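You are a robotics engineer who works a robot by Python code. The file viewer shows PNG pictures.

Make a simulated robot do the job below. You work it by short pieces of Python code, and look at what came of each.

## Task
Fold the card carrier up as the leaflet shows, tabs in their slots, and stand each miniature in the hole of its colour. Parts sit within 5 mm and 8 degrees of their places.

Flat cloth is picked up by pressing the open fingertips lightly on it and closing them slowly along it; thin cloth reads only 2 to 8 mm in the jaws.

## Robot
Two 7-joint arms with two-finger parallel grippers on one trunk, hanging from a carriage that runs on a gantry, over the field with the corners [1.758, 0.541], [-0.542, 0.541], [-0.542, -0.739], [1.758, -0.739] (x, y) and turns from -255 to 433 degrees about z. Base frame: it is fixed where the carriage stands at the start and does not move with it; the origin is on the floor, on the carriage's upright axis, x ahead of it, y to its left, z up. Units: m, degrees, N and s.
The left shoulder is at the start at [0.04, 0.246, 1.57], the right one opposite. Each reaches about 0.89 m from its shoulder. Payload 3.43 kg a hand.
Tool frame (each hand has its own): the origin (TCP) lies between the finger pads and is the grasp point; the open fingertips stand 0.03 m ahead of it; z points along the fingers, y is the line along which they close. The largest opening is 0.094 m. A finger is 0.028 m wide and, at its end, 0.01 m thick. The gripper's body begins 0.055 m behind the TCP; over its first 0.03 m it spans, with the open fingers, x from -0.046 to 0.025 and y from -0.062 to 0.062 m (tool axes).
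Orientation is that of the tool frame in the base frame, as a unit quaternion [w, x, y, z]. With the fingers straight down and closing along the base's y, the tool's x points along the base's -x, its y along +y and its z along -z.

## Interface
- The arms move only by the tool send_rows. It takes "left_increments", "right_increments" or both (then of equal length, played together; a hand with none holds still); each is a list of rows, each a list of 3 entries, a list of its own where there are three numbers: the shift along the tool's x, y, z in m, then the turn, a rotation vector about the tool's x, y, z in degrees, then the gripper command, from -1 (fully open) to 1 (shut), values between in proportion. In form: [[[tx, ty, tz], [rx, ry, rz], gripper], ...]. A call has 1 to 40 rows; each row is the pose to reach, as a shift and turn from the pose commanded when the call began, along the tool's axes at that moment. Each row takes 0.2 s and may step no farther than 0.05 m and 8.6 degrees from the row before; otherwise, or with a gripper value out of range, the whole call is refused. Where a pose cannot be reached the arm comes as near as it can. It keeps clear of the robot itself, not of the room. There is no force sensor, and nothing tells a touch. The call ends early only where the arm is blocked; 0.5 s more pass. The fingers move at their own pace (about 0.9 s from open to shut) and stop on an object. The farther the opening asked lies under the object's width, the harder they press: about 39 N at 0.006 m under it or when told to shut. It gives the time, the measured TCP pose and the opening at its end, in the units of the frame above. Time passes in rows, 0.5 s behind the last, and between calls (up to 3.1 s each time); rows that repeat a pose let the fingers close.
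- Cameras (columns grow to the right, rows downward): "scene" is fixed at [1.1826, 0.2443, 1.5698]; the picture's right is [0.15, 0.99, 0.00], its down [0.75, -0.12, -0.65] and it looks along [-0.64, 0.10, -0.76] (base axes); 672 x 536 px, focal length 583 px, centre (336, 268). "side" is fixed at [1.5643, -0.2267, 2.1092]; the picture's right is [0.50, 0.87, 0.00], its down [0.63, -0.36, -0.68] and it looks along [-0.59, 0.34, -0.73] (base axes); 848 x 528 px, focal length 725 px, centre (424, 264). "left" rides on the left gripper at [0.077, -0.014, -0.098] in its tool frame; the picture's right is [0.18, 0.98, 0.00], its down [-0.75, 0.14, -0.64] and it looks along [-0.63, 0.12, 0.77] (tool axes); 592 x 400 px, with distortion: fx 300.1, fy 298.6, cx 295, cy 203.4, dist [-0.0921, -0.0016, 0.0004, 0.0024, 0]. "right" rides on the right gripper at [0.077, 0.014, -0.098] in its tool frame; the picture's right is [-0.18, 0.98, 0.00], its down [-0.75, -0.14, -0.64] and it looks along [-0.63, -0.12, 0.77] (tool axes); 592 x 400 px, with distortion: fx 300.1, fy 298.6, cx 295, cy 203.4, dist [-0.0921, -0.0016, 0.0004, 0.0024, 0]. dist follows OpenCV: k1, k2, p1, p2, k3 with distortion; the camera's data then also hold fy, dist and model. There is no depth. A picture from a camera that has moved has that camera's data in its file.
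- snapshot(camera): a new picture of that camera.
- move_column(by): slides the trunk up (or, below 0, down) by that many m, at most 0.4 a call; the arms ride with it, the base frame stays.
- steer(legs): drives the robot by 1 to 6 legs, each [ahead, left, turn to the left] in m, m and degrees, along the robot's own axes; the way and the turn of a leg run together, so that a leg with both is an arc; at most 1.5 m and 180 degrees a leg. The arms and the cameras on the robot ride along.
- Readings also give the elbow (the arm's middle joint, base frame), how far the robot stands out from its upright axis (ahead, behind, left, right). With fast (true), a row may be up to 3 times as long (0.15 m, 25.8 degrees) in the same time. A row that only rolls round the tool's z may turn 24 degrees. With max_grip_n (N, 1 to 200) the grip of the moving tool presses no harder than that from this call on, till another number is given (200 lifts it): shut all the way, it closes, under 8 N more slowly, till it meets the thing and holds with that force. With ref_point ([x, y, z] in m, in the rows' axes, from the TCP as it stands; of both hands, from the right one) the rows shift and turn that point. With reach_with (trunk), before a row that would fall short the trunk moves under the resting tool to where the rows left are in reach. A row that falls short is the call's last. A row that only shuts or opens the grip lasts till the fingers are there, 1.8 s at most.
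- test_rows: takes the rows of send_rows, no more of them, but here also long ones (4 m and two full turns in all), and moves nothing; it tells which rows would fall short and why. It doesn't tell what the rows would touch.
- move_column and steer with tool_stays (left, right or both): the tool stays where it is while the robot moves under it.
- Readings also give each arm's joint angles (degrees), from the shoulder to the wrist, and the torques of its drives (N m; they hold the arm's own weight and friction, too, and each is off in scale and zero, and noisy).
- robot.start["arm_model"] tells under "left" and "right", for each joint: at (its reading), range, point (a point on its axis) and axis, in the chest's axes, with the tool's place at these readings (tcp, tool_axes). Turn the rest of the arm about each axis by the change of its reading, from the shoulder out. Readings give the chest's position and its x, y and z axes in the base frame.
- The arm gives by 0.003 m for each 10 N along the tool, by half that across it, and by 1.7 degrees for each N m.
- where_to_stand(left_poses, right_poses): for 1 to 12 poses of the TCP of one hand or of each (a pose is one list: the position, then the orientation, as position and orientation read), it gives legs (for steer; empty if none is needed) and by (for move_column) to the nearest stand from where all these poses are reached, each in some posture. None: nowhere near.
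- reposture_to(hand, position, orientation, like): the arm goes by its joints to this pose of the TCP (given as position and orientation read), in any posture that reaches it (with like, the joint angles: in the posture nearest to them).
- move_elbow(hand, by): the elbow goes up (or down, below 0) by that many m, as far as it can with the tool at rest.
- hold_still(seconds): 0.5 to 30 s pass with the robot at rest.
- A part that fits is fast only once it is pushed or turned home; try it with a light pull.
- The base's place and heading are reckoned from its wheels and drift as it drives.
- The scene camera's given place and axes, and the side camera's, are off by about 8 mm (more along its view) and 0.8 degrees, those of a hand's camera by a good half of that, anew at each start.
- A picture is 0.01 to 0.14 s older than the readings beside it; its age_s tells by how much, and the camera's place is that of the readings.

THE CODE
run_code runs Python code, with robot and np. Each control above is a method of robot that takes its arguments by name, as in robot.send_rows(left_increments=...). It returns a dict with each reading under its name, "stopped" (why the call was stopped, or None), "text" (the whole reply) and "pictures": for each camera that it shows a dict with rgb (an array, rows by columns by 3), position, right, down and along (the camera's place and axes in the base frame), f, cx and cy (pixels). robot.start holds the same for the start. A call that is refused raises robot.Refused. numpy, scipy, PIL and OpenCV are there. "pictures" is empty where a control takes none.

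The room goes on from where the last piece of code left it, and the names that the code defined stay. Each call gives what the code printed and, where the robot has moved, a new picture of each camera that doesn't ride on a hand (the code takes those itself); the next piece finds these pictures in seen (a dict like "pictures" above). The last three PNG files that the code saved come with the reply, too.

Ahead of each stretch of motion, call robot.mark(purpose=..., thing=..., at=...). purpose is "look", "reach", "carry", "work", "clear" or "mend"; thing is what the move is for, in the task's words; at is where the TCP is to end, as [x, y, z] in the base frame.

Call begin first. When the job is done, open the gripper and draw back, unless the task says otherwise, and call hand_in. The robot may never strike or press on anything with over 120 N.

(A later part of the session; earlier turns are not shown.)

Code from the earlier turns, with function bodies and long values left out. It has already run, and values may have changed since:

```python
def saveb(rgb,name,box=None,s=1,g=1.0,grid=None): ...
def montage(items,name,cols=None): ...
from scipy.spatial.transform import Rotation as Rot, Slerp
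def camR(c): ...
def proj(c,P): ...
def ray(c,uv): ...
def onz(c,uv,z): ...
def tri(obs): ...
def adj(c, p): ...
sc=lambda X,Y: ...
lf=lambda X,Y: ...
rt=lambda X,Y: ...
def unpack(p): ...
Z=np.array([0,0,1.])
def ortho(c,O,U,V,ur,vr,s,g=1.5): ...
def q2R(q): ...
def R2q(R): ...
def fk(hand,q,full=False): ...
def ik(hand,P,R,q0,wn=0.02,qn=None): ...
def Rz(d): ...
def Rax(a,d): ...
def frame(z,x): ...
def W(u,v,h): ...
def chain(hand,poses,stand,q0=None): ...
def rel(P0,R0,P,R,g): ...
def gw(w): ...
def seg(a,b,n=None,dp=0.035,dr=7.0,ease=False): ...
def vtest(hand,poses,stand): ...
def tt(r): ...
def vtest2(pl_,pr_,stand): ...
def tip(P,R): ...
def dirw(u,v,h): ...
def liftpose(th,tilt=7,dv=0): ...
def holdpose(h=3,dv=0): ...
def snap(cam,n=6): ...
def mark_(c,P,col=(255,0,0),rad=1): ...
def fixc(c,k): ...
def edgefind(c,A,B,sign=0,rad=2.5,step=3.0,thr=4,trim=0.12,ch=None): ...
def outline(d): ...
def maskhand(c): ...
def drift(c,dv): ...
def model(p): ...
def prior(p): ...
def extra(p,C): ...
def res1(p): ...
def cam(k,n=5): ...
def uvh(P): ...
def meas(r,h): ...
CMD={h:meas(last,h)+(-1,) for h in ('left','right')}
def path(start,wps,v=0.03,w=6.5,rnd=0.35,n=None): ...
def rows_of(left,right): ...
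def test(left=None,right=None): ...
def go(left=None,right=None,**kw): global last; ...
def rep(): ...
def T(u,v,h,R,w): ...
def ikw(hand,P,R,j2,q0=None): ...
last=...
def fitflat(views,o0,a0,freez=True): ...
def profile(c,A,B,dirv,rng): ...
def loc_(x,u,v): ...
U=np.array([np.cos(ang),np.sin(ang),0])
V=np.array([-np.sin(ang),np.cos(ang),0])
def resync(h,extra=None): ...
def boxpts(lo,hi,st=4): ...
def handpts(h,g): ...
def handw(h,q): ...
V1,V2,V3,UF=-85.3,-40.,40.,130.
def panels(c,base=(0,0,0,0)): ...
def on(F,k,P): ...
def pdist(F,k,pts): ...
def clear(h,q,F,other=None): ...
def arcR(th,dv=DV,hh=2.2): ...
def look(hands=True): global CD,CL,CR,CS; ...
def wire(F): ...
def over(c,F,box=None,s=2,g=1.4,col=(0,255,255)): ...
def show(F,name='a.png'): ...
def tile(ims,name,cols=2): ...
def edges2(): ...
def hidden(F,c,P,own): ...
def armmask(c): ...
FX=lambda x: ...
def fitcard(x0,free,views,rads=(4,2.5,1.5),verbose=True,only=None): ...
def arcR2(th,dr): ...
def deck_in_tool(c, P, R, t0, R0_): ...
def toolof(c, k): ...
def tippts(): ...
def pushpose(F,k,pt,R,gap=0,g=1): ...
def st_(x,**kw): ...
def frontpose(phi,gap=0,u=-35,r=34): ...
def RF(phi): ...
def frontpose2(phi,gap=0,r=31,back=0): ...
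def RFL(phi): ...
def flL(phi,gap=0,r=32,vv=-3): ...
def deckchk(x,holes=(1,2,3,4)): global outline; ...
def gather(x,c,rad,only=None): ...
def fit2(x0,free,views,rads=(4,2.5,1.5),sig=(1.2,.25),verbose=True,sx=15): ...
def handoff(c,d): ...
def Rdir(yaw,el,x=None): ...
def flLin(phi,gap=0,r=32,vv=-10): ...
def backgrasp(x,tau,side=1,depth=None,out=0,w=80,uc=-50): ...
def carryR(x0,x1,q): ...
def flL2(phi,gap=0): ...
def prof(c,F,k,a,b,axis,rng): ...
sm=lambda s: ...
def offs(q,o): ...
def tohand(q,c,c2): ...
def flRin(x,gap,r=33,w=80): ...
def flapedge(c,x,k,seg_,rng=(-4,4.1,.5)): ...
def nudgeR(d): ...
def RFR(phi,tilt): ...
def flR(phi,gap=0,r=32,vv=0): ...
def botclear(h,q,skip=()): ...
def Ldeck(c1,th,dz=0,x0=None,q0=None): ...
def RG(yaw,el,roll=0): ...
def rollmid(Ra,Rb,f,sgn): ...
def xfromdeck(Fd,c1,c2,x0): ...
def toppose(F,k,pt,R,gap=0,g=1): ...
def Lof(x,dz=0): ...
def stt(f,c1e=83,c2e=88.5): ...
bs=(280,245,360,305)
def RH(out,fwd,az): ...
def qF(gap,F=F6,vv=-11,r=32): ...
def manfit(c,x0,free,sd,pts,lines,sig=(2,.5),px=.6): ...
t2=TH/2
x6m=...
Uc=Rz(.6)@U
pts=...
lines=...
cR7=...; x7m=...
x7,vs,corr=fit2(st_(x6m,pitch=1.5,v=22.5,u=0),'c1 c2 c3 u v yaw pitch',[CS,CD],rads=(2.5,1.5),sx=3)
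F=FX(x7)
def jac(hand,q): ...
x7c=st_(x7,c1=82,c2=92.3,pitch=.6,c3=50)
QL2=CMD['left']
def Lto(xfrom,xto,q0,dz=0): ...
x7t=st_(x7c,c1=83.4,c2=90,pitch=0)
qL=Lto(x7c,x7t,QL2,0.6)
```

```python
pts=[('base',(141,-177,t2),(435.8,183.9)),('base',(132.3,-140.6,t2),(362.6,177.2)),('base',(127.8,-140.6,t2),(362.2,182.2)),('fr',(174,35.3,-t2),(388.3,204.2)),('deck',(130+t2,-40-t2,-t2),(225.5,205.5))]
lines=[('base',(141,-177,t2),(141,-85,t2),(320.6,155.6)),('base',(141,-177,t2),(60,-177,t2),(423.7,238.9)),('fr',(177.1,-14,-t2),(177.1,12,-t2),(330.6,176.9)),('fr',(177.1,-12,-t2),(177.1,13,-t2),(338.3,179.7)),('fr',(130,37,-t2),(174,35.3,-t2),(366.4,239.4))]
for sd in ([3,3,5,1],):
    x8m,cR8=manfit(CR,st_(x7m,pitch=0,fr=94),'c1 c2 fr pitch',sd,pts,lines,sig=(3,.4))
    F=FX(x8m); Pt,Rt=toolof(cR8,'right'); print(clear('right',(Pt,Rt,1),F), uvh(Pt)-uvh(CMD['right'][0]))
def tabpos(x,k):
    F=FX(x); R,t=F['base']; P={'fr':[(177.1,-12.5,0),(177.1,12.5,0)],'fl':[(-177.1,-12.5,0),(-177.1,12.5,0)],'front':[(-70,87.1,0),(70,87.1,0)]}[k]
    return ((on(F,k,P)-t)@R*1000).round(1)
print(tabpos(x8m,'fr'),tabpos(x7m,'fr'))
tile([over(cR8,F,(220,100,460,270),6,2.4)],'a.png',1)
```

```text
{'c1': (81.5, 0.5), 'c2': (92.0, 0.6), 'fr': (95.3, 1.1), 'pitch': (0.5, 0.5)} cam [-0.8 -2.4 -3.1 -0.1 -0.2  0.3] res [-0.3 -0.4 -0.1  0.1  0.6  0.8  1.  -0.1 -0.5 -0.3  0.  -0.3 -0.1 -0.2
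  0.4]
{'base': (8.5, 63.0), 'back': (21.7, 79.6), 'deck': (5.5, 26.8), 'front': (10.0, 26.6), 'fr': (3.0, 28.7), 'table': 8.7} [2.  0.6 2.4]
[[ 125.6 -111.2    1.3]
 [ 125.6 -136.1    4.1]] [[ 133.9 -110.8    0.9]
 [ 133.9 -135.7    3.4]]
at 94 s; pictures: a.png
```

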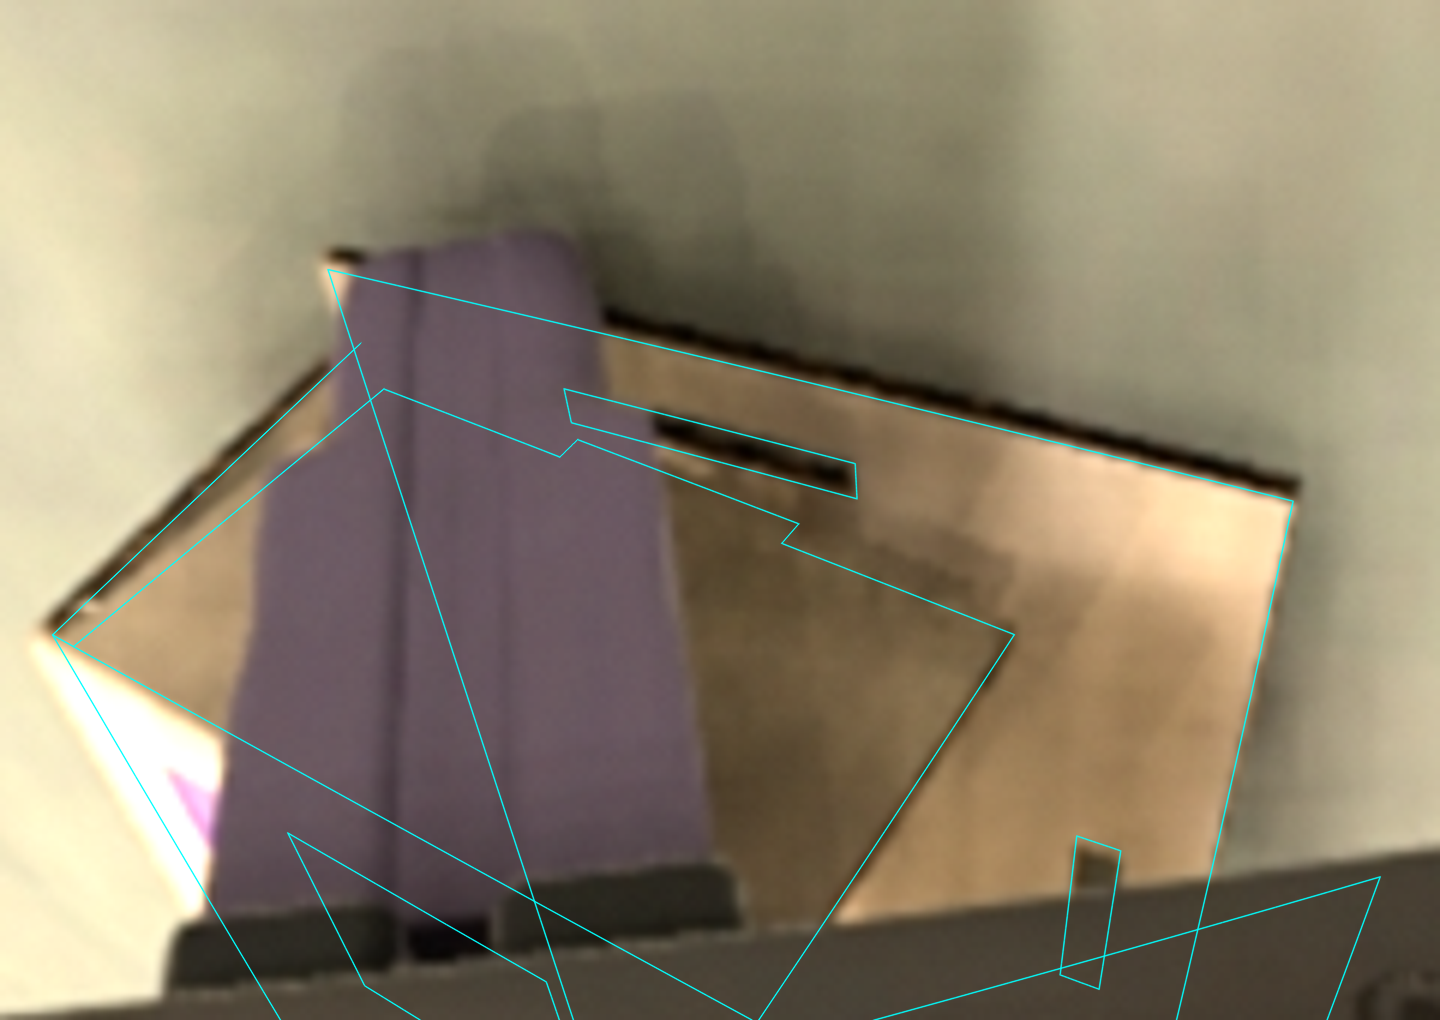

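```python
x8c=st_(x7c,c1=81.6,c2=92,pitch=.2)
QL3=CMD['left']; qL=Lto(x8c,st_(x8c,c1=83.5,c2=89.6),QL3,0.0); print(uvh(qL[0])-uvh(QL3[0]))
q=CMD['right']
ok=go(path(QL3,[qL],n=3),[(q[0]+Uc*d/1000,q[1],1) for d in (.5,1.4,2.0)])
look()
tile([over(CR,None,(300,130,460,240),9,3)],'b.png',1)
tile([over(CR,None,(220,100,460,270),6,2.4)],'a.png',1)
```

```text
[ 0.  -1.3  0.6]
left tip [-52.8 -86.4  50.5] err [-1.5  2.6  1.3] [0.4 0.2 0.3] w 0.0682 q [53.0, 9.8, -107.8, 90.6, -41.6, -70.3, 146.1] tq [14.49, -3.14, 7.12, 3.87, 0.52, 0.35, 0.26]
right tip [142.  -87.   14.5] err [-1.7  0.1  0.6] [ 0.1 -0.1 -0.1] w 0.0002 q [29.6, 55.7, -91.6, 104.7, 7.0, -40.6, -1.6] tq [10.07, 7.53, 6.77, 5.09, 1.38, 0.41, -0.01]
at 95 s; pictures: scene, side, b.png, a.png
```

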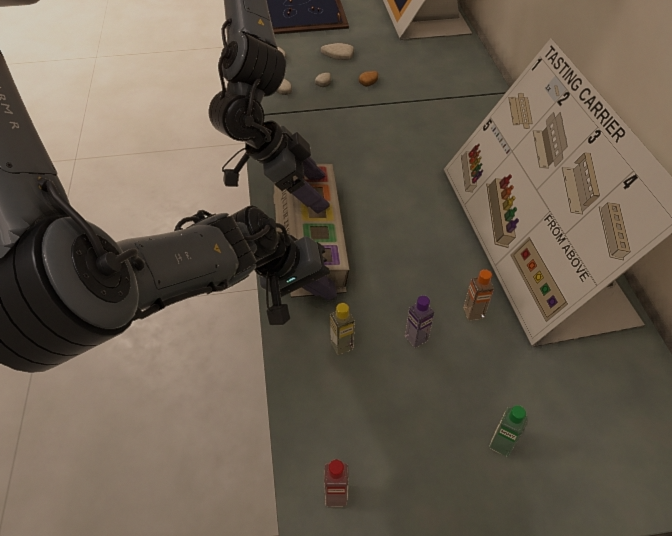

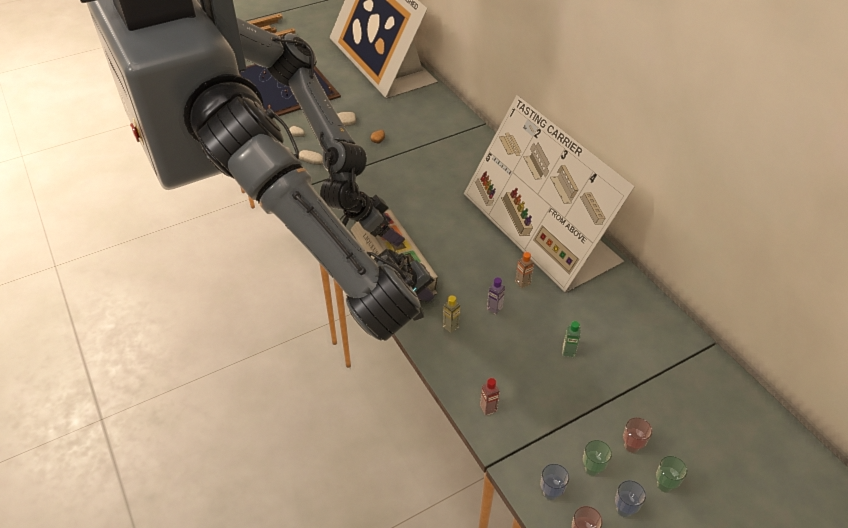

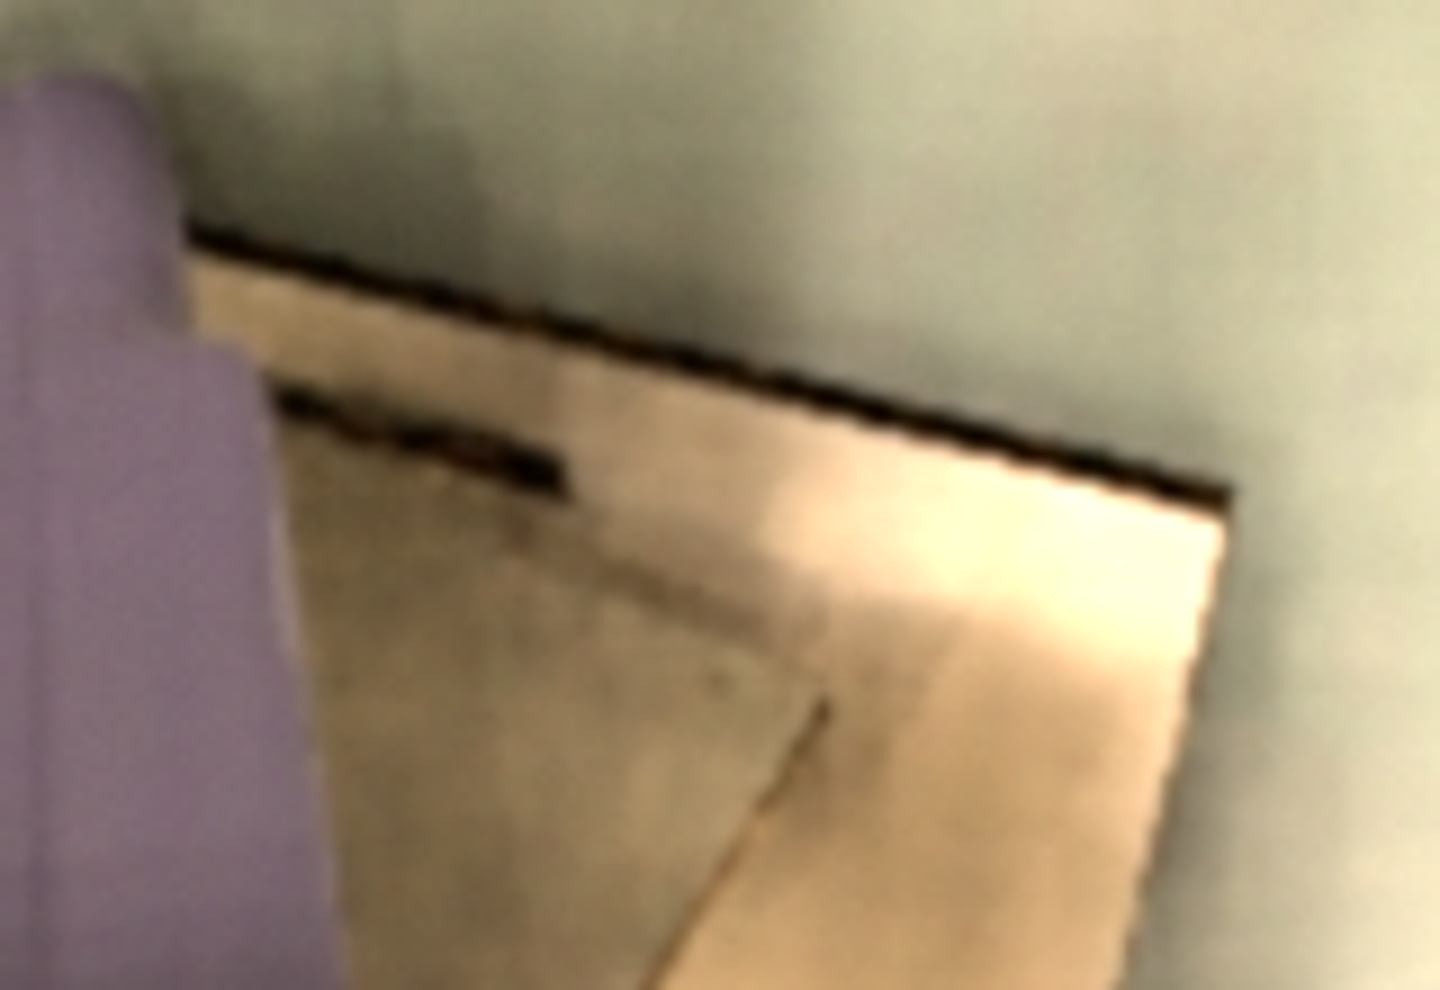

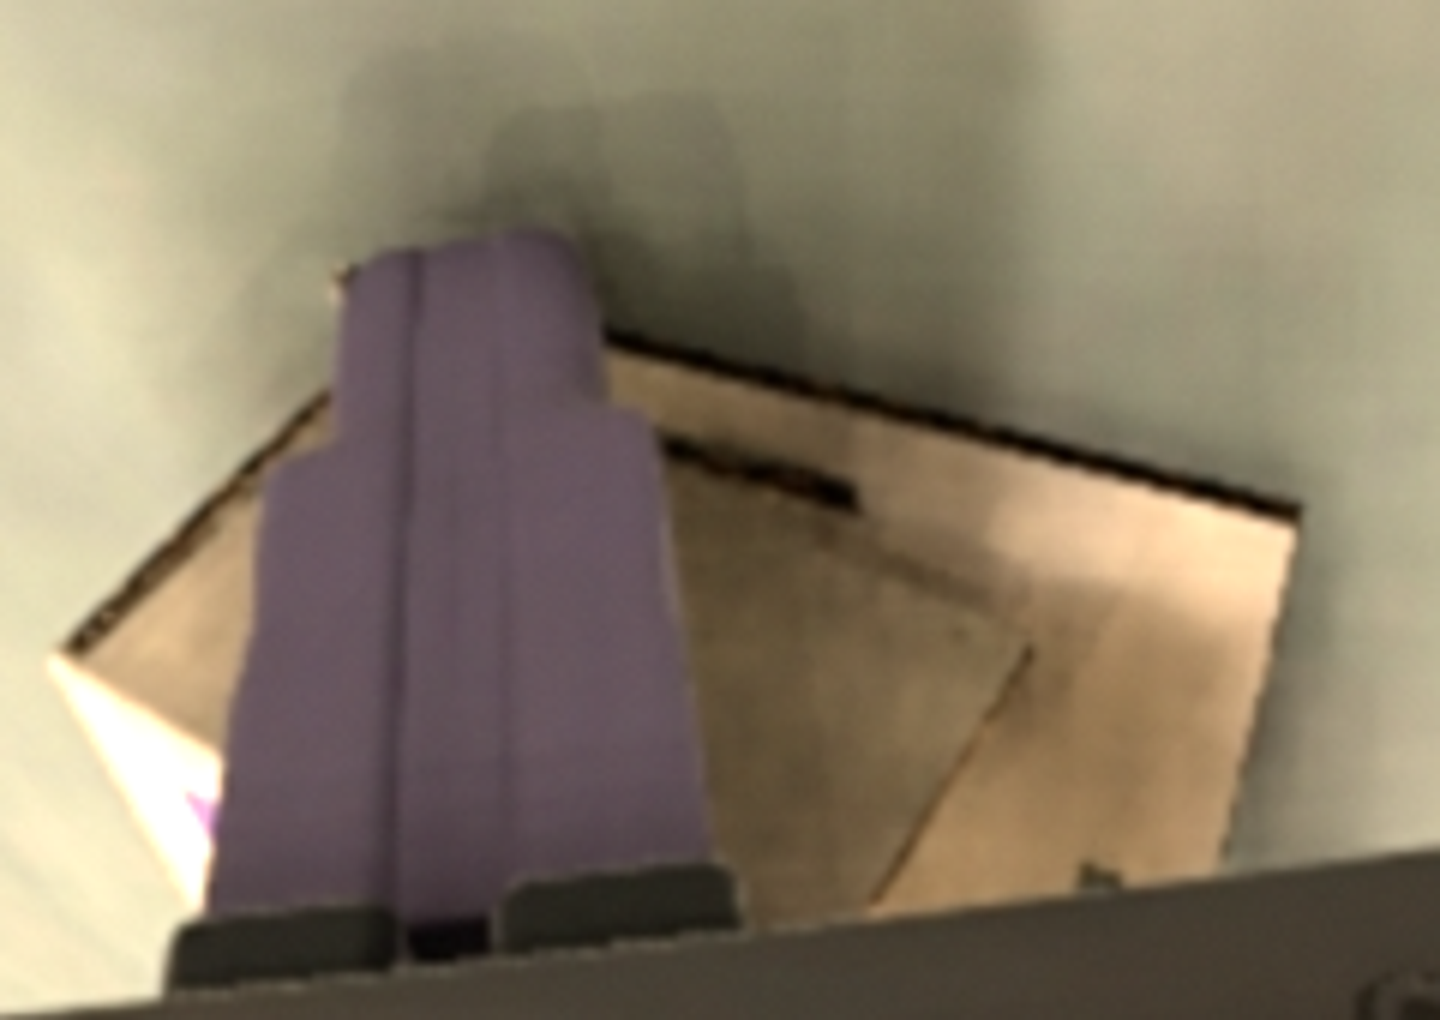

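```python
pts=[('base',(141,-177,t2),(436.1,188.0)),('base',(132.3,-140.6,t2),(363.3,181.3)),('base',(127.8,-140.6,t2),(363.3,186.1)),('fr',(174,35.3,-t2),(392.0,206.9)),('deck',(130+t2,-40-t2,-t2),(227.5,209.5))]
lines=[('base',(141,-177,t2),(141,-85,t2),(321.1,159.1)),('base',(141,-177,t2),(60,-177,t2),(423.9,238.9)),('fr',(177.1,-14,-t2),(177.1,12,-t2),(331.1,177.6)),('fr',(130,37,-t2),(174,35.3,-t2),(371.7,239.4))]
x9m,cR9=manfit(CR,st_(x8m,pitch=0.3,fr=92,c1=83,c2=90),'c1 c2 fr pitch',[3,3,5,1],pts,lines,sig=(3,.4))
F=FX(x9m); Pt,Rt=toolof(cR9,'right'); print(clear('right',(Pt,Rt,1),F), uvh(Pt)-uvh(CMD['right'][0]))
print(tabpos(x9m,'fr'))
def prof2(c,F,k,a,b,axis,rng):
    return prof(c,F,k,a,b,axis,rng)
for cc,xx in ((cR7,x7m),(cR8,x8m),(cR9,x9m)):
    print(prof(cc,FX(xx),'base',(130,-131,t2),(130,-126,t2),0,(-7,6,.5)))
tile([over(cR9,F,(300,130,460,240),9,2.8)],'a.png',1)
```

```text
{'c1': (82.9, 0.5), 'c2': (90.0, 0.6), 'fr': (91.9, 1.3), 'pitch': (0.7, 0.5)} cam [-0.9 -1.5 -2.7 -0.1  0.   0.1] res [-0.2 -0.2 -0.1 -0.3  0.1  0.6  0.3 -0.1 -0.2 -0.3  0.1  0.2 -0.1  0. ]
{'base': (8.0, 62.5), 'back': (20.7, 77.9), 'deck': (7.6, 26.0), 'front': (12.4, 25.8), 'fr': (3.3, 27.6), 'table': 8.2} [1.9 1.3 1.9]
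[[ 128.4 -112.8    1.6]
 [ 128.4 -137.7    4.7]]
-7:34 -6.5:33 -6:33 -5.5:33 -5:32 -4.5:32 -4:31 -3.5:31 -3:31 -2.5:31 -2:31 -1.5:31 -1:31 -0.5:31 0:30 0.5:30 1:30 1.5:29 2:28 2.5:27 3:25 3.5:25 4:25 4.5:26 5:27 5.5:28
-7:37 -6.5:37 -6:37 -5.5:38 -5:38 -4.5:39 -4:41 -3.5:42 -3:41 -2.5:38 -2:32 -1.5:23 -1:15 -0.5:9 0:7 0.5:9 1:14 1.5:19 2:25 2.5:32 3:39 3.5:45 4:48 4.5:49 5:50 5.5:50
-7:34 -6.5:34 -6:34 -5.5:34 -5:34 -4.5:34 -4:33 -3.5:33 -3:31 -2.5:29 -2:26 -1.5:21 -1:16 -0.5:12 0:10 0.5:11 1:13 1.5:15 2:18 2.5:21 3:25 3.5:29 4:33 4.5:36 5:39 5.5:41
at 95 s; pictures: a.png
```

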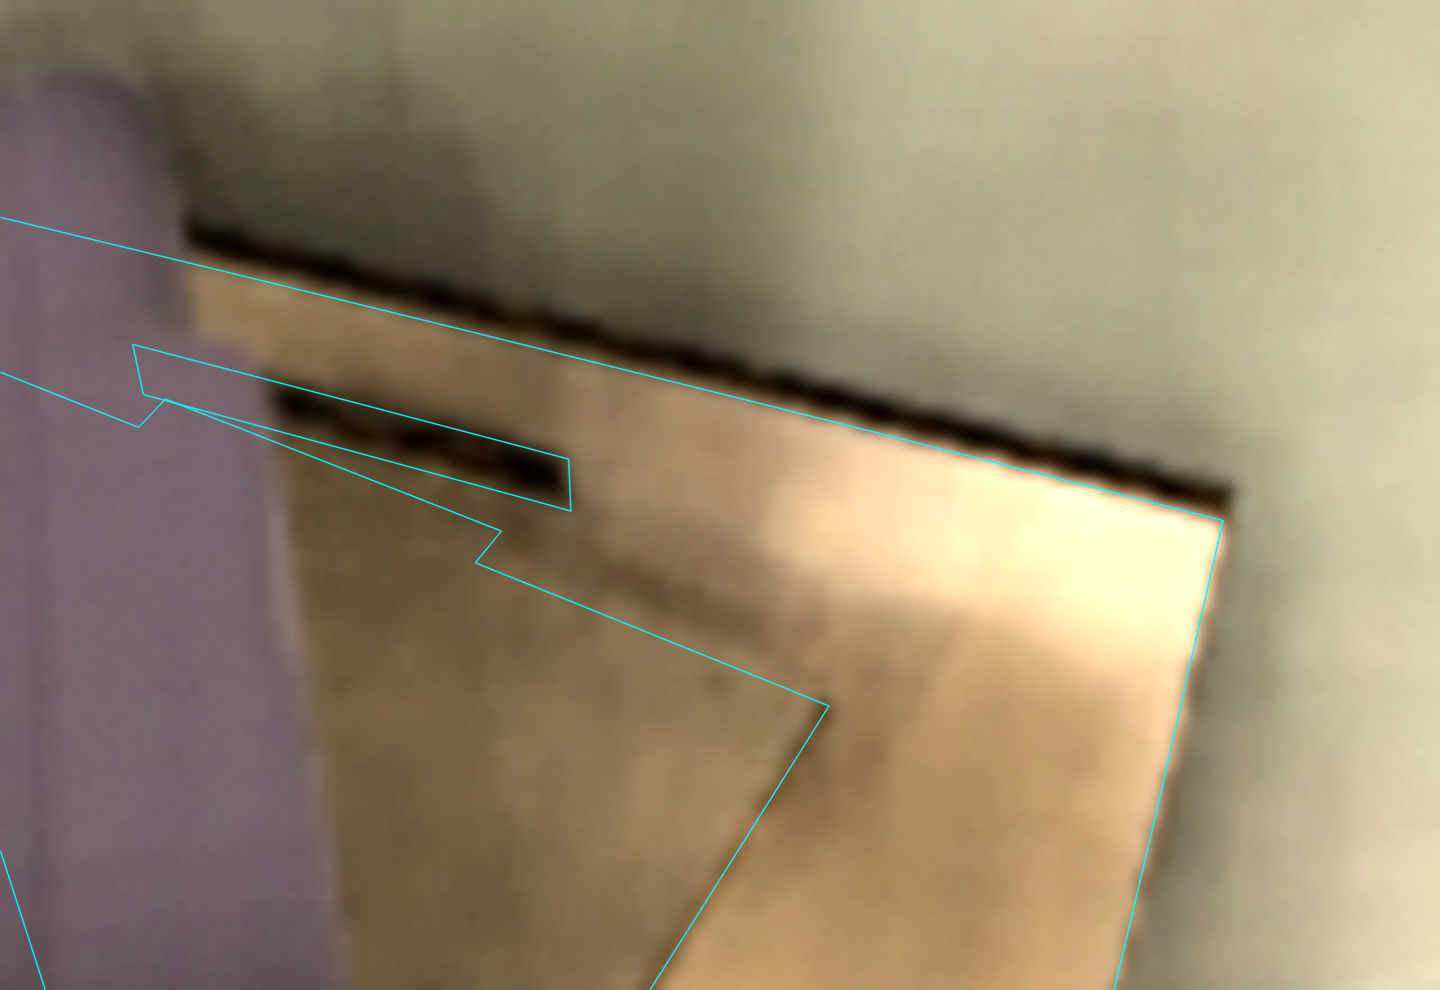

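```python
x9c=st_(x8c,c1=82.9,c2=90,pitch=.3)
QL4=CMD['left']; qL=Lto(x9c,st_(x9c,c1=86.6,c2=90),QL4,0.2); print(uvh(qL[0])-uvh(QL4[0]))
q=CMD['right']; qr=(q[0]+Uc*.0013,q[1],1)
ok=go([QL4]+path(QL4,[qL],n=4),[qr]*5)
look()
tile([over(CR,None,(300,130,460,240),9,3)],'b.png',1)
tile([over(CR,None,(220,100,460,270),6,2.4)],'a.png',1)
```

```text
[ 0.  -4.5 -2.7]
left tip [-51.9 -91.3  50.1] err [-0.5  0.6  2.4] [0.4 0.3 0.3] w 0.0682 q [54.6, 8.4, -113.3, 91.0, -36.5, -73.1, 147.0] tq [14.51, -3.13, 7.56, 3.75, 0.56, 0.4, -0.04]
right tip [144.5 -87.   13.9] err [-0.5  0.1  0. ] [ 0.1 -0.1 -0.1] w 0.0002 q [29.6, 55.8, -91.6, 104.6, 7.0, -40.4, -1.6] tq [10.25, 7.03, 6.94, 5.22, 1.57, 0.42, -0.08]
at 96 s; pictures: scene, side, b.png, a.png
```

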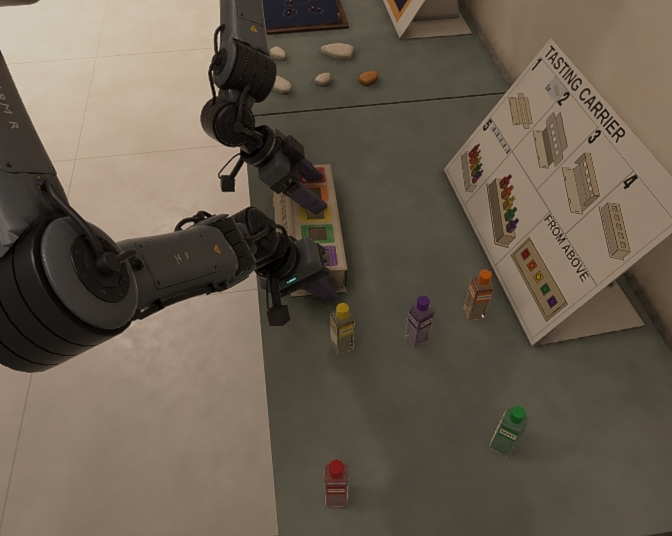

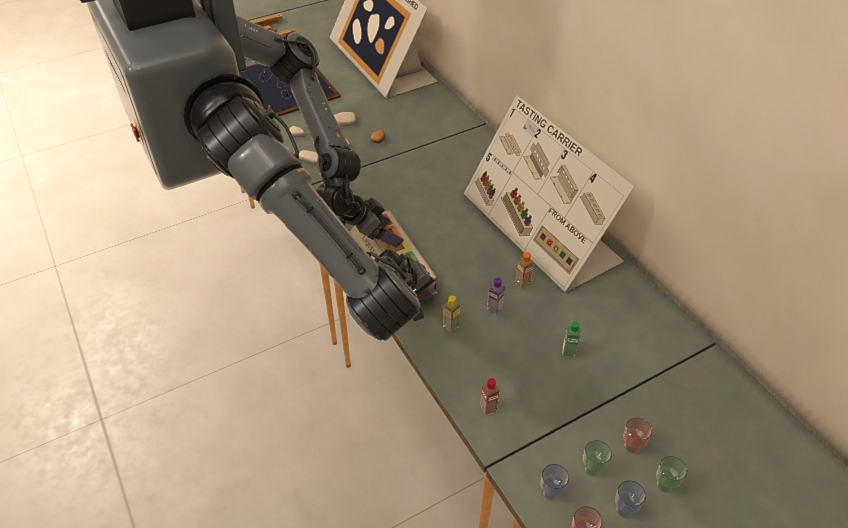

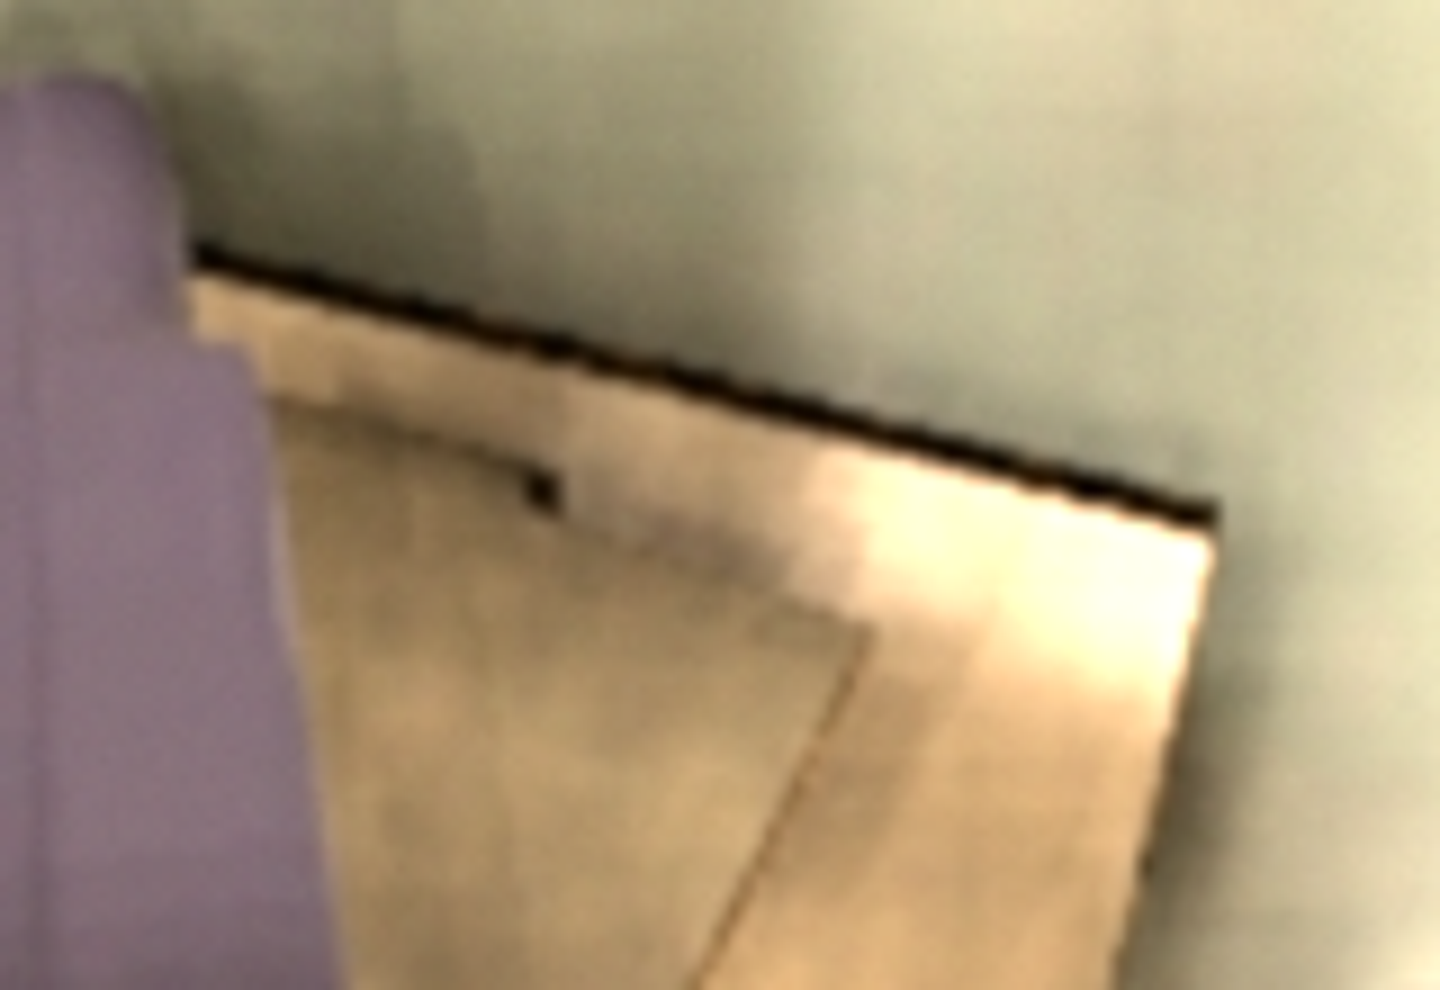

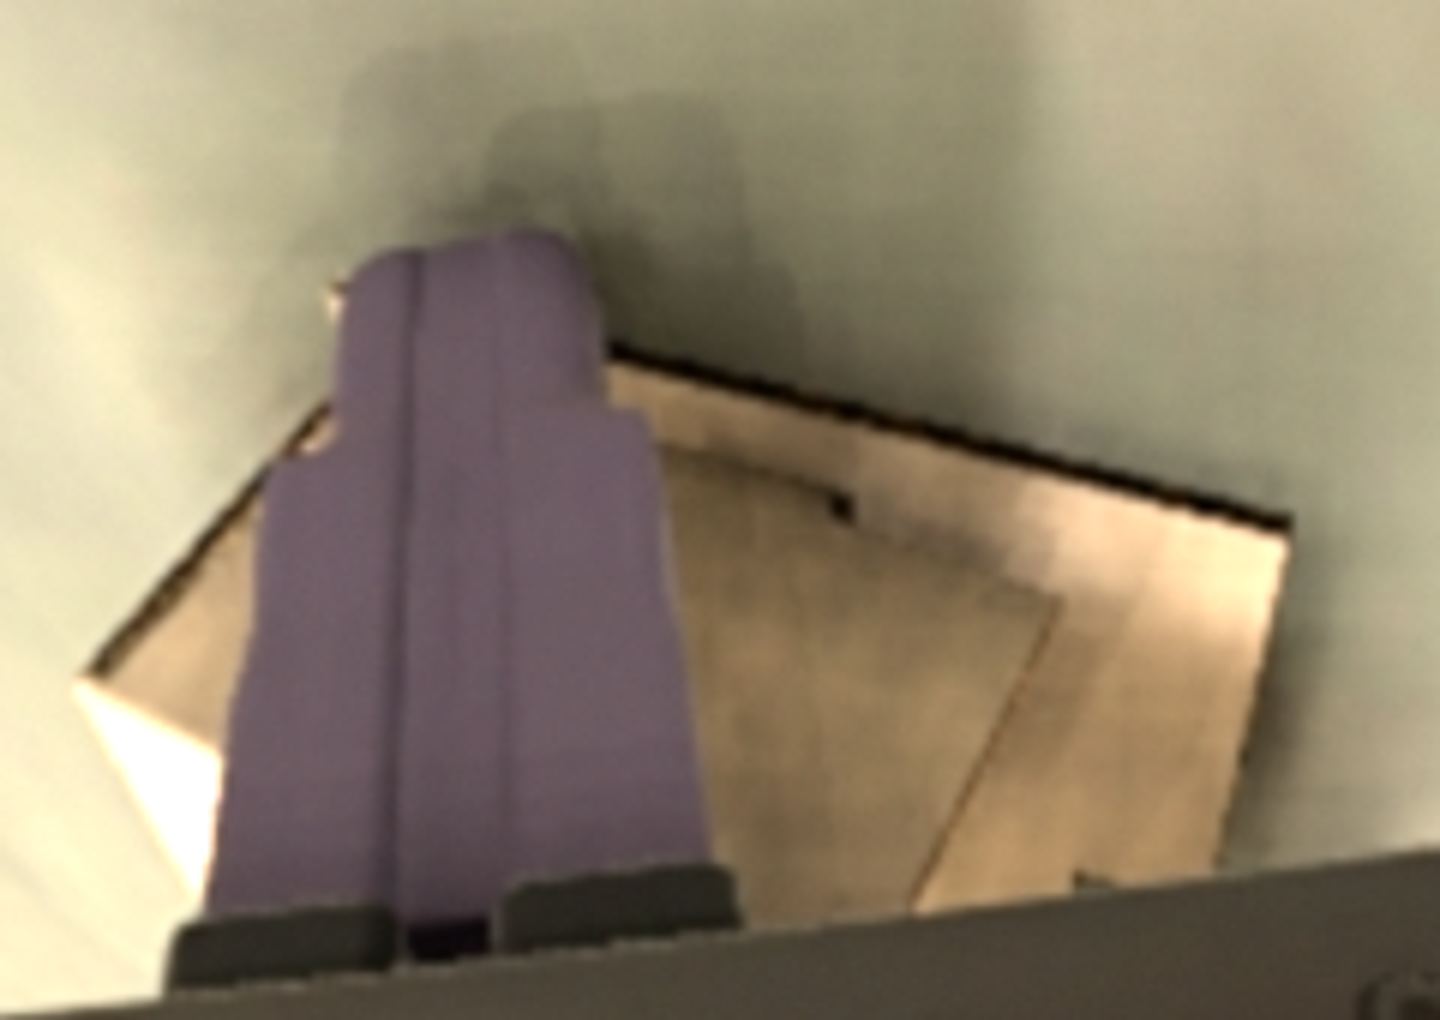

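```python
pts=[('base',(141,-177,t2),(434.8,190.2)),('base',(132.3,-140.6,t2),(362.4,183.6)),('fr',(174,35.3,-t2),(396.9,199.8)),('deck',(130+t2,-40-t2,-t2),(232,213.8))]
lines=[('base',(141,-177,t2),(141,-85,t2),(321.3,161.1)),('base',(141,-177,t2),(60,-177,t2),(423.6,238.9)),('fr',(130,37,-t2),(174,35.3,-t2),(377.2,239.4))]
x10m,cR10=manfit(CR,st_(x9m,pitch=0.3,fr=89.6,c1=86.6,c2=90),'c1 c2 fr pitch',[3,3,.7,1],pts,lines,sig=(3,.4))
F=FX(x10m); Pt,Rt=toolof(cR10,'right'); print(clear('right',(Pt,Rt,1),F), uvh(Pt)-uvh(CMD['right'][0]))
print(tabpos(x10m,'fr'))
x10,vs,corr=fit2(st_(x7,c1=x10m[0],c2=x10m[1],fr=89.6,pitch=0.3),'c1 c2 c3 u v yaw pitch',[CS,CD],rads=(2.5,1.5),sx=2)
F=FX(x10)
tile([over(CS,F,(260,150,370,320),5,1.6),over(CD,F,(340,200,450,315),6,1.4),over(cR10,FX(x10m),(220,100,460,270),3.3,2.4),over(CL,F,None,1.35,1.4)],'a.png')
```

```text
{'c1': (87.6, 0.5), 'c2': (89.5, 0.5), 'fr': (89.7, 0.7), 'pitch': (0.6, 0.5)} cam [ 0.2 -1.5 -3.2  0.1  0.   0.1] res [-0.1  0.1  0.1 -0.4  0.1 -0.1 -0.2 -0.3  0.5  0.1 -0.1]
{'base': (7.7, 62.3), 'back': (19.7, 75.3), 'deck': (8.4, 29.2), 'front': (15.5, 29.3), 'fr': (3.3, 30.3), 'table': 7.7} [1.8 1.  1.3]
[[ 130.3 -113.3   -0.4]
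 [ 130.3 -138.2    0.9]]
{'c1': (87.7, 1.3), 'c2': (89.7, 1.3), 'c3': (48.9, 1.5), 'u': (-0.5, 0.6), 'v': (22.0, 1.1), 'yaw': (0.9, 0.3), 'pitch': (0.9, 0.7)} cost/pt 0.13 cam []
at 96 s; pictures: a.png
```

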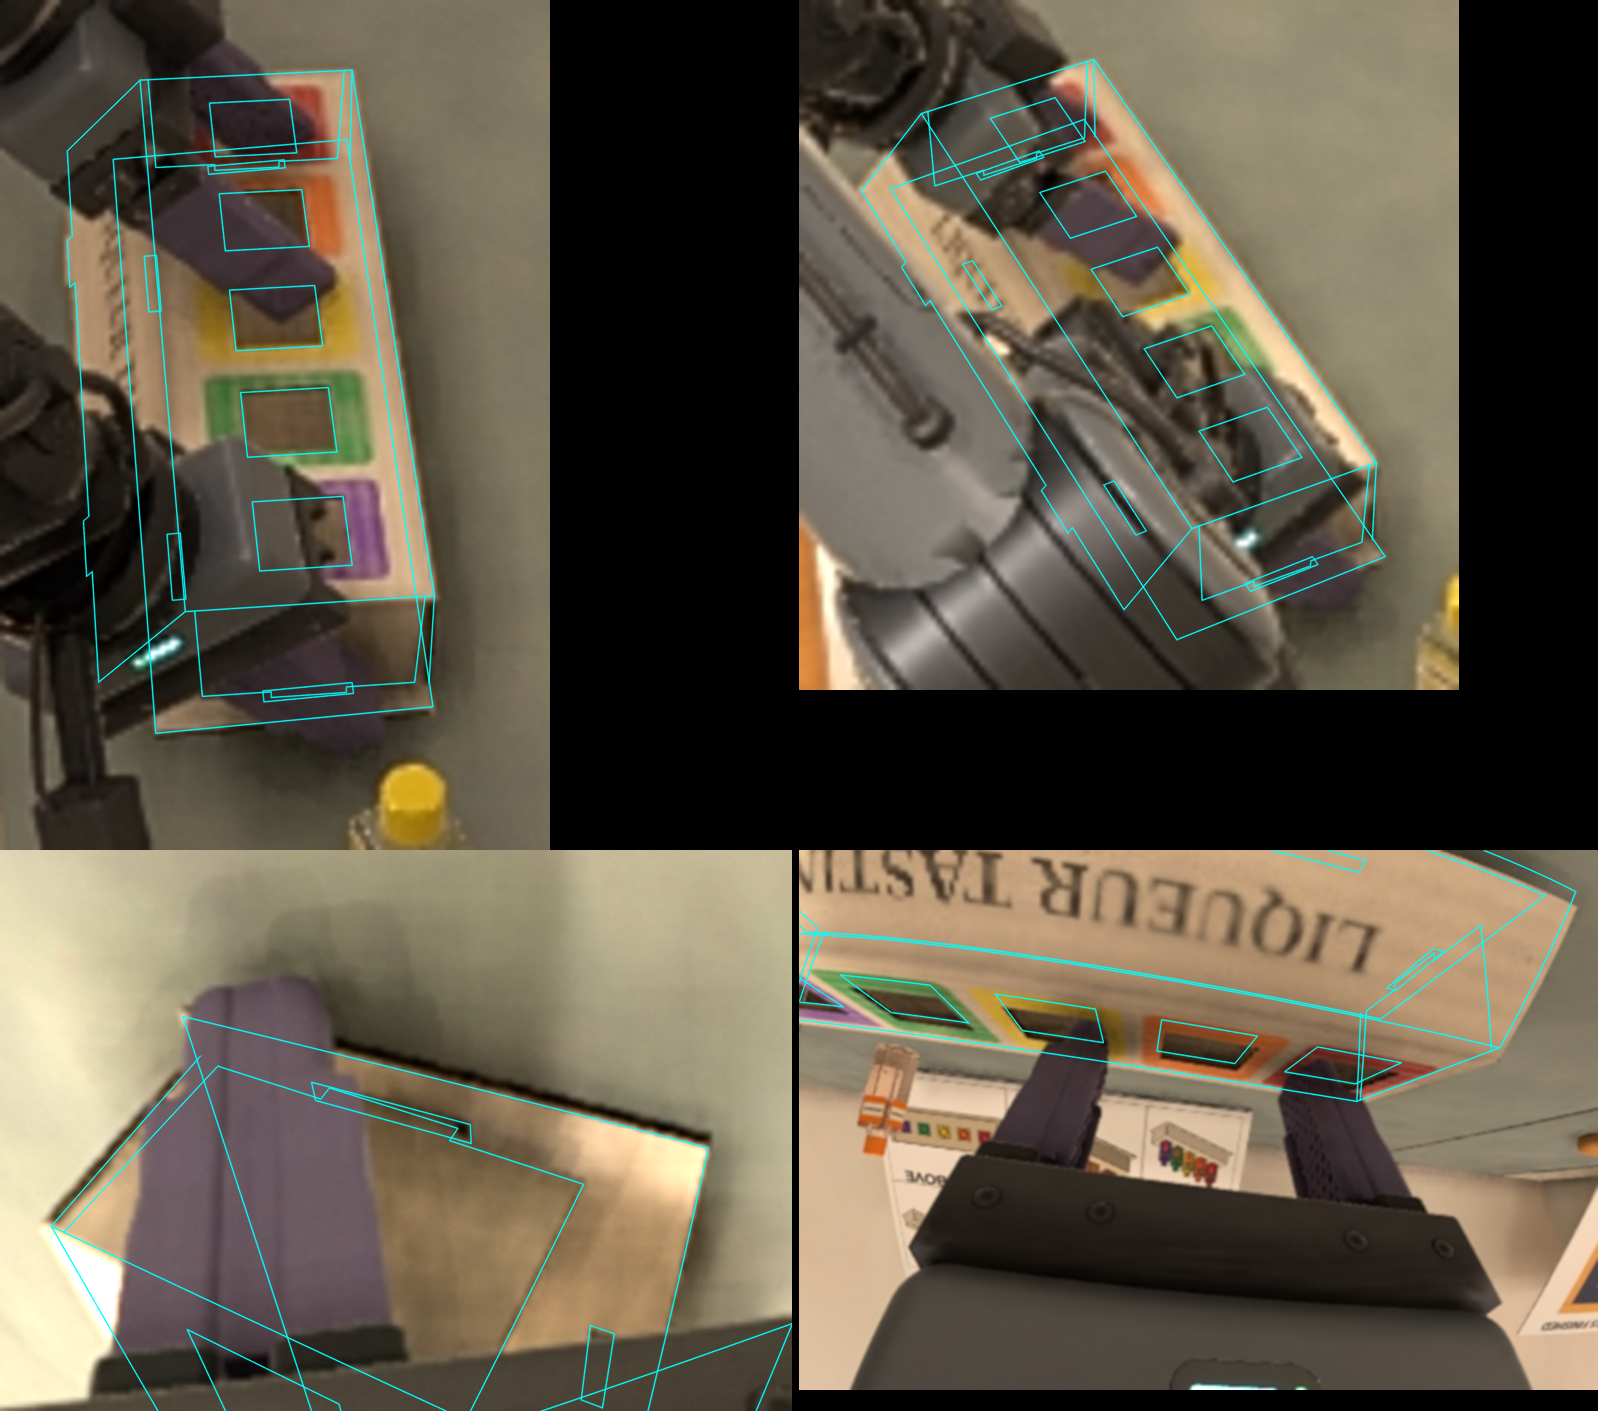

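```python
x10c=st_(x10,c1=87.6,c2=89.6,c3=50,pitch=.4,fr=89.6)
RG4=Rz(.8)@RH(4,14,0)
def qW(c3,gap=0,r=35.5,uu=103,x=None): return pushpose(FX(st_(x10c if x is None else x,c3=c3)),'front',(uu,V3+r),RG4,gap)
for c3 in (50,60,70,80,90,95):
    q=qW(c3); print(c3,uvh(q[0]+q[1][:,2]*.03),clear('right',q,FX(st_(x10c,c3=c3)),('left',CMD['left'])),botclear('right',q))
qs=CMD['right']; Rs=qs[1]
wp=[(qs[0]+dirw(9,-8,5)/1000,Rs,1),T(160,-150,36,rollmid(Rs,RG4,.4,0)[0],0),T(135,-190,42,rollmid(Rs,RG4,.8,0)[0],0),qW(50,6)]
pR=path(qs,wp,v=.03,w=7.5); n=len(pR); print(n)
for i in range(n): print(i,uvh(pR[i][0]+pR[i][1][:,2]*.03).round(0),clear('right',pR[i],FX(x10c),('left',CMD['left'])),botclear('right',pR[i]))
pR2=[qW(c) for c in (53,61,69,76,82,86,88)]
print(test(None,pR+pR2))
for j2 in (20,40,60): print(ikw('right',pR2[-1][0],pR2[-1][1],j2))
```

```text
50 [ 102.1 -178.8   22.5] {'front': (0.2, 66.5), 'table': 18.5, 'hand': 50.2} {}
60 [ 102.2 -174.    18.3] {'base': (19.7, 99.0), 'front': (0.1, 60.2), 'table': 14.2, 'hand': 50.4} {}
70 [ 102.4 -168.6   15. ] {'base': (15.1, 94.5), 'deck': (20.6, 54.5), 'front': (-0.0, 54.4), 'fr': (23.5, 57.6), 'table': 10.9, 'hand': 50.5} {}
80 [ 102.7 -162.6   12.6] {'base': (11.3, 90.7), 'deck': (15.4, 49.0), 'front': (-0.2, 49.2), 'fr': (18.1, 52.1), 'table': 8.5, 'hand': 50.8} {}
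90 [ 102.9 -156.2   11.1] {'base': (8.3, 87.7), 'deck': (9.6, 44.5), 'front': (-0.3, 45.0), 'fr': (13.0, 47.3), 'table': 7.0, 'hand': 51.2} {}
95 [ 103.1 -153.    10.6] {'base': (7.0, 86.5), 'deck': (6.5, 42.6), 'front': (-0.4, 43.3), 'fr': (10.9, 45.3), 'table': 6.5, 'hand': 51.3} {}
15
0 [151. -93.  17.] {'base': (10.4, 66.8), 'deck': (10.7, 33.8), 'front': (15.7, 33.8), 'fr': (6.0, 35.2), 'table': 9.7, 'hand': 117.5} {'yellow': 35}
1 [ 154. -103.   21.] {'base': (15.5, 76.9), 'deck': (14.4, 42.1), 'front': (14.8, 42.0), 'fr': (8.6, 44.0), 'table': 13.4, 'hand': 118.2} {'yellow': 33}
2 [ 156. -114.   25.] {'base': (20.0, 86.7), 'deck': (13.4, 50.1), 'front': (13.1, 49.9), 'fr': (9.5, 52.1), 'table': 16.7, 'hand': 117.7} {'yellow': 34}
3 [ 158. -124.   28.] {'base': (24.1, 93.9), 'deck': (13.2, 57.8), 'front': (11.4, 57.6), 'fr': (9.9, 60.0), 'table': 19.9, 'hand': 117.4} {'yellow': 39}
4 [ 159. -135.   31.] {'deck': (15.4, 65.6), 'front': (12.8, 65.5), 'fr': (10.5, 67.9), 'table': 23.3, 'hand': 118.0} {'yellow': 47}
5 [ 159. -145.   34.] {'deck': (17.5, 72.8), 'front': (12.0, 72.6), 'fr': (14.1, 75.0), 'table': 26.5, 'hand': 118.6} {}
6 [ 157. -154.   36.] {'deck': (18.8, 77.9), 'front': (9.7, 77.6), 'fr': (17.5, 80.1), 'table': 29.0, 'hand': 114.6} {}
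7 [ 153. -162.   38.] {'deck': (19.8, 81.0), 'front': (9.0, 80.8), 'fr': (19.8, 83.3), 'table': 30.8, 'hand': 106.0} {}
8 [ 148. -170.   39.] {'deck': (22.2, 84.0), 'front': (11.8, 83.7), 'fr': (23.2, 86.4), 'table': 32.5, 'hand': 97.7} {}
9 [ 143. -177.   40.] {'front': (15.7, 87.0), 'table': 34.3, 'hand': 90.4} {}
10 [ 138. -184.   41.] {'front': (19.1, 89.6), 'table': 35.7, 'hand': 83.7} {}
11 [ 129. -188.   39.] {'front': (18.1, 87.7), 'table': 34.4, 'hand': 74.9} {}
12 [ 118. -186.   34.] {'front': (13.4, 81.2), 'table': 29.6, 'hand': 63.8} {}
13 [ 106. -184.   28.] {'front': (8.1, 74.6), 'table': 24.4, 'hand': 53.8} {}
14 [ 102. -183.   27.] {'front': (6.2, 72.4), 'table': 22.5, 'hand': 50.3} {}
every row is in reach
(array([-19.,  20., -18., 109., -23., -68.,  51.]), 0.0, array([ 295., -512.,  298.]), array([ 177., -261.,  238.]), array([ 118., -210.,  224.]))
(array([ -0.,  40., -44., 108., -39., -60.,  94.]), 0.0, array([ 384., -406.,  338.]), array([ 189., -214.,  258.]), array([ 118., -210.,  224.]))
(array([ 32.,  48., -84., 108., -38., -51., 122.]), 0.3, array([ 408., -291.,  403.]), array([ 174., -191.,  276.]), array([ 119., -211.,  224.]))
at 96 s; pictures: scene, side
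```

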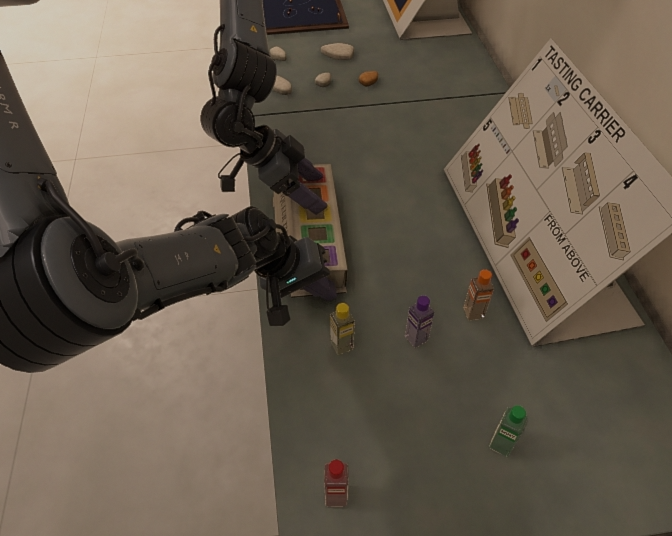

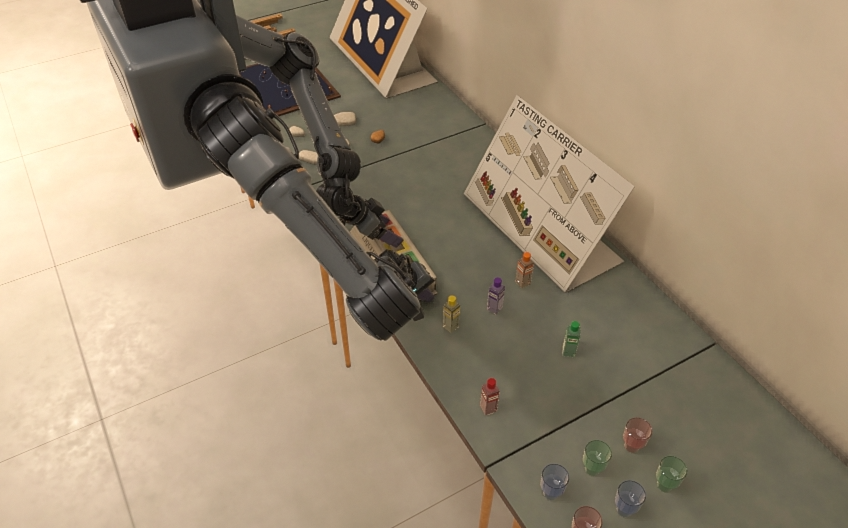

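```python
robot.mark(purpose='work',thing='card carrier front wall',at=[float(a) for a in pR2[-1][0]])
ok=go(None,pR[:-1]+pR2)
look()
x11,vs,corr=fit2(st_(x10c,c3=84),'c1 c2 c3 u v yaw pitch',[CS,CD,CR,CL],rads=(7,4,2.5,1.5),sig=(2.5,.5),sx=4)
F=FX(x11); show(F)
tile([over(CR,None,(200,60,592,260),4,2.0)],'b.png',1)
```

```text
left tip [-50.8 -90.1  49.1] err [0.5 1.8 1.3] [0.5 0.2 0.4] w 0.0682 q [54.6, 8.3, -113.2, 90.8, -36.4, -73.1, 147.0] tq [14.37, -2.53, 6.39, 4.21, 0.42, 0.43, 0.04]
right tip [ 101.5 -158.6   12.7] err [-1.4 -1.   1.4] [-0.1 -0.1  0.3] w 0.0002 q [15.0, 45.9, -62.7, 108.0, -40.0, -55.8, 109.2] tq [11.02, 5.94, 7.71, 6.08, 1.04, 0.08, -0.1]
{'c1': (88.9, 0.5), 'c2': (87.9, 0.6), 'c3': (86.6, 0.3), 'u': (0.3, 0.3), 'v': (22.8, 0.6), 'yaw': (0.8, 0.2), 'pitch': (-0.0, 0.3)} cost/pt 0.09 cam [ 0.2 -0.2 -0.6 -0.1  0.1 -0.2  1.3 -1.7 -1.9  0.2 -0.  -0. ]
at 101 s; pictures: scene, side, a.png, b.png
```

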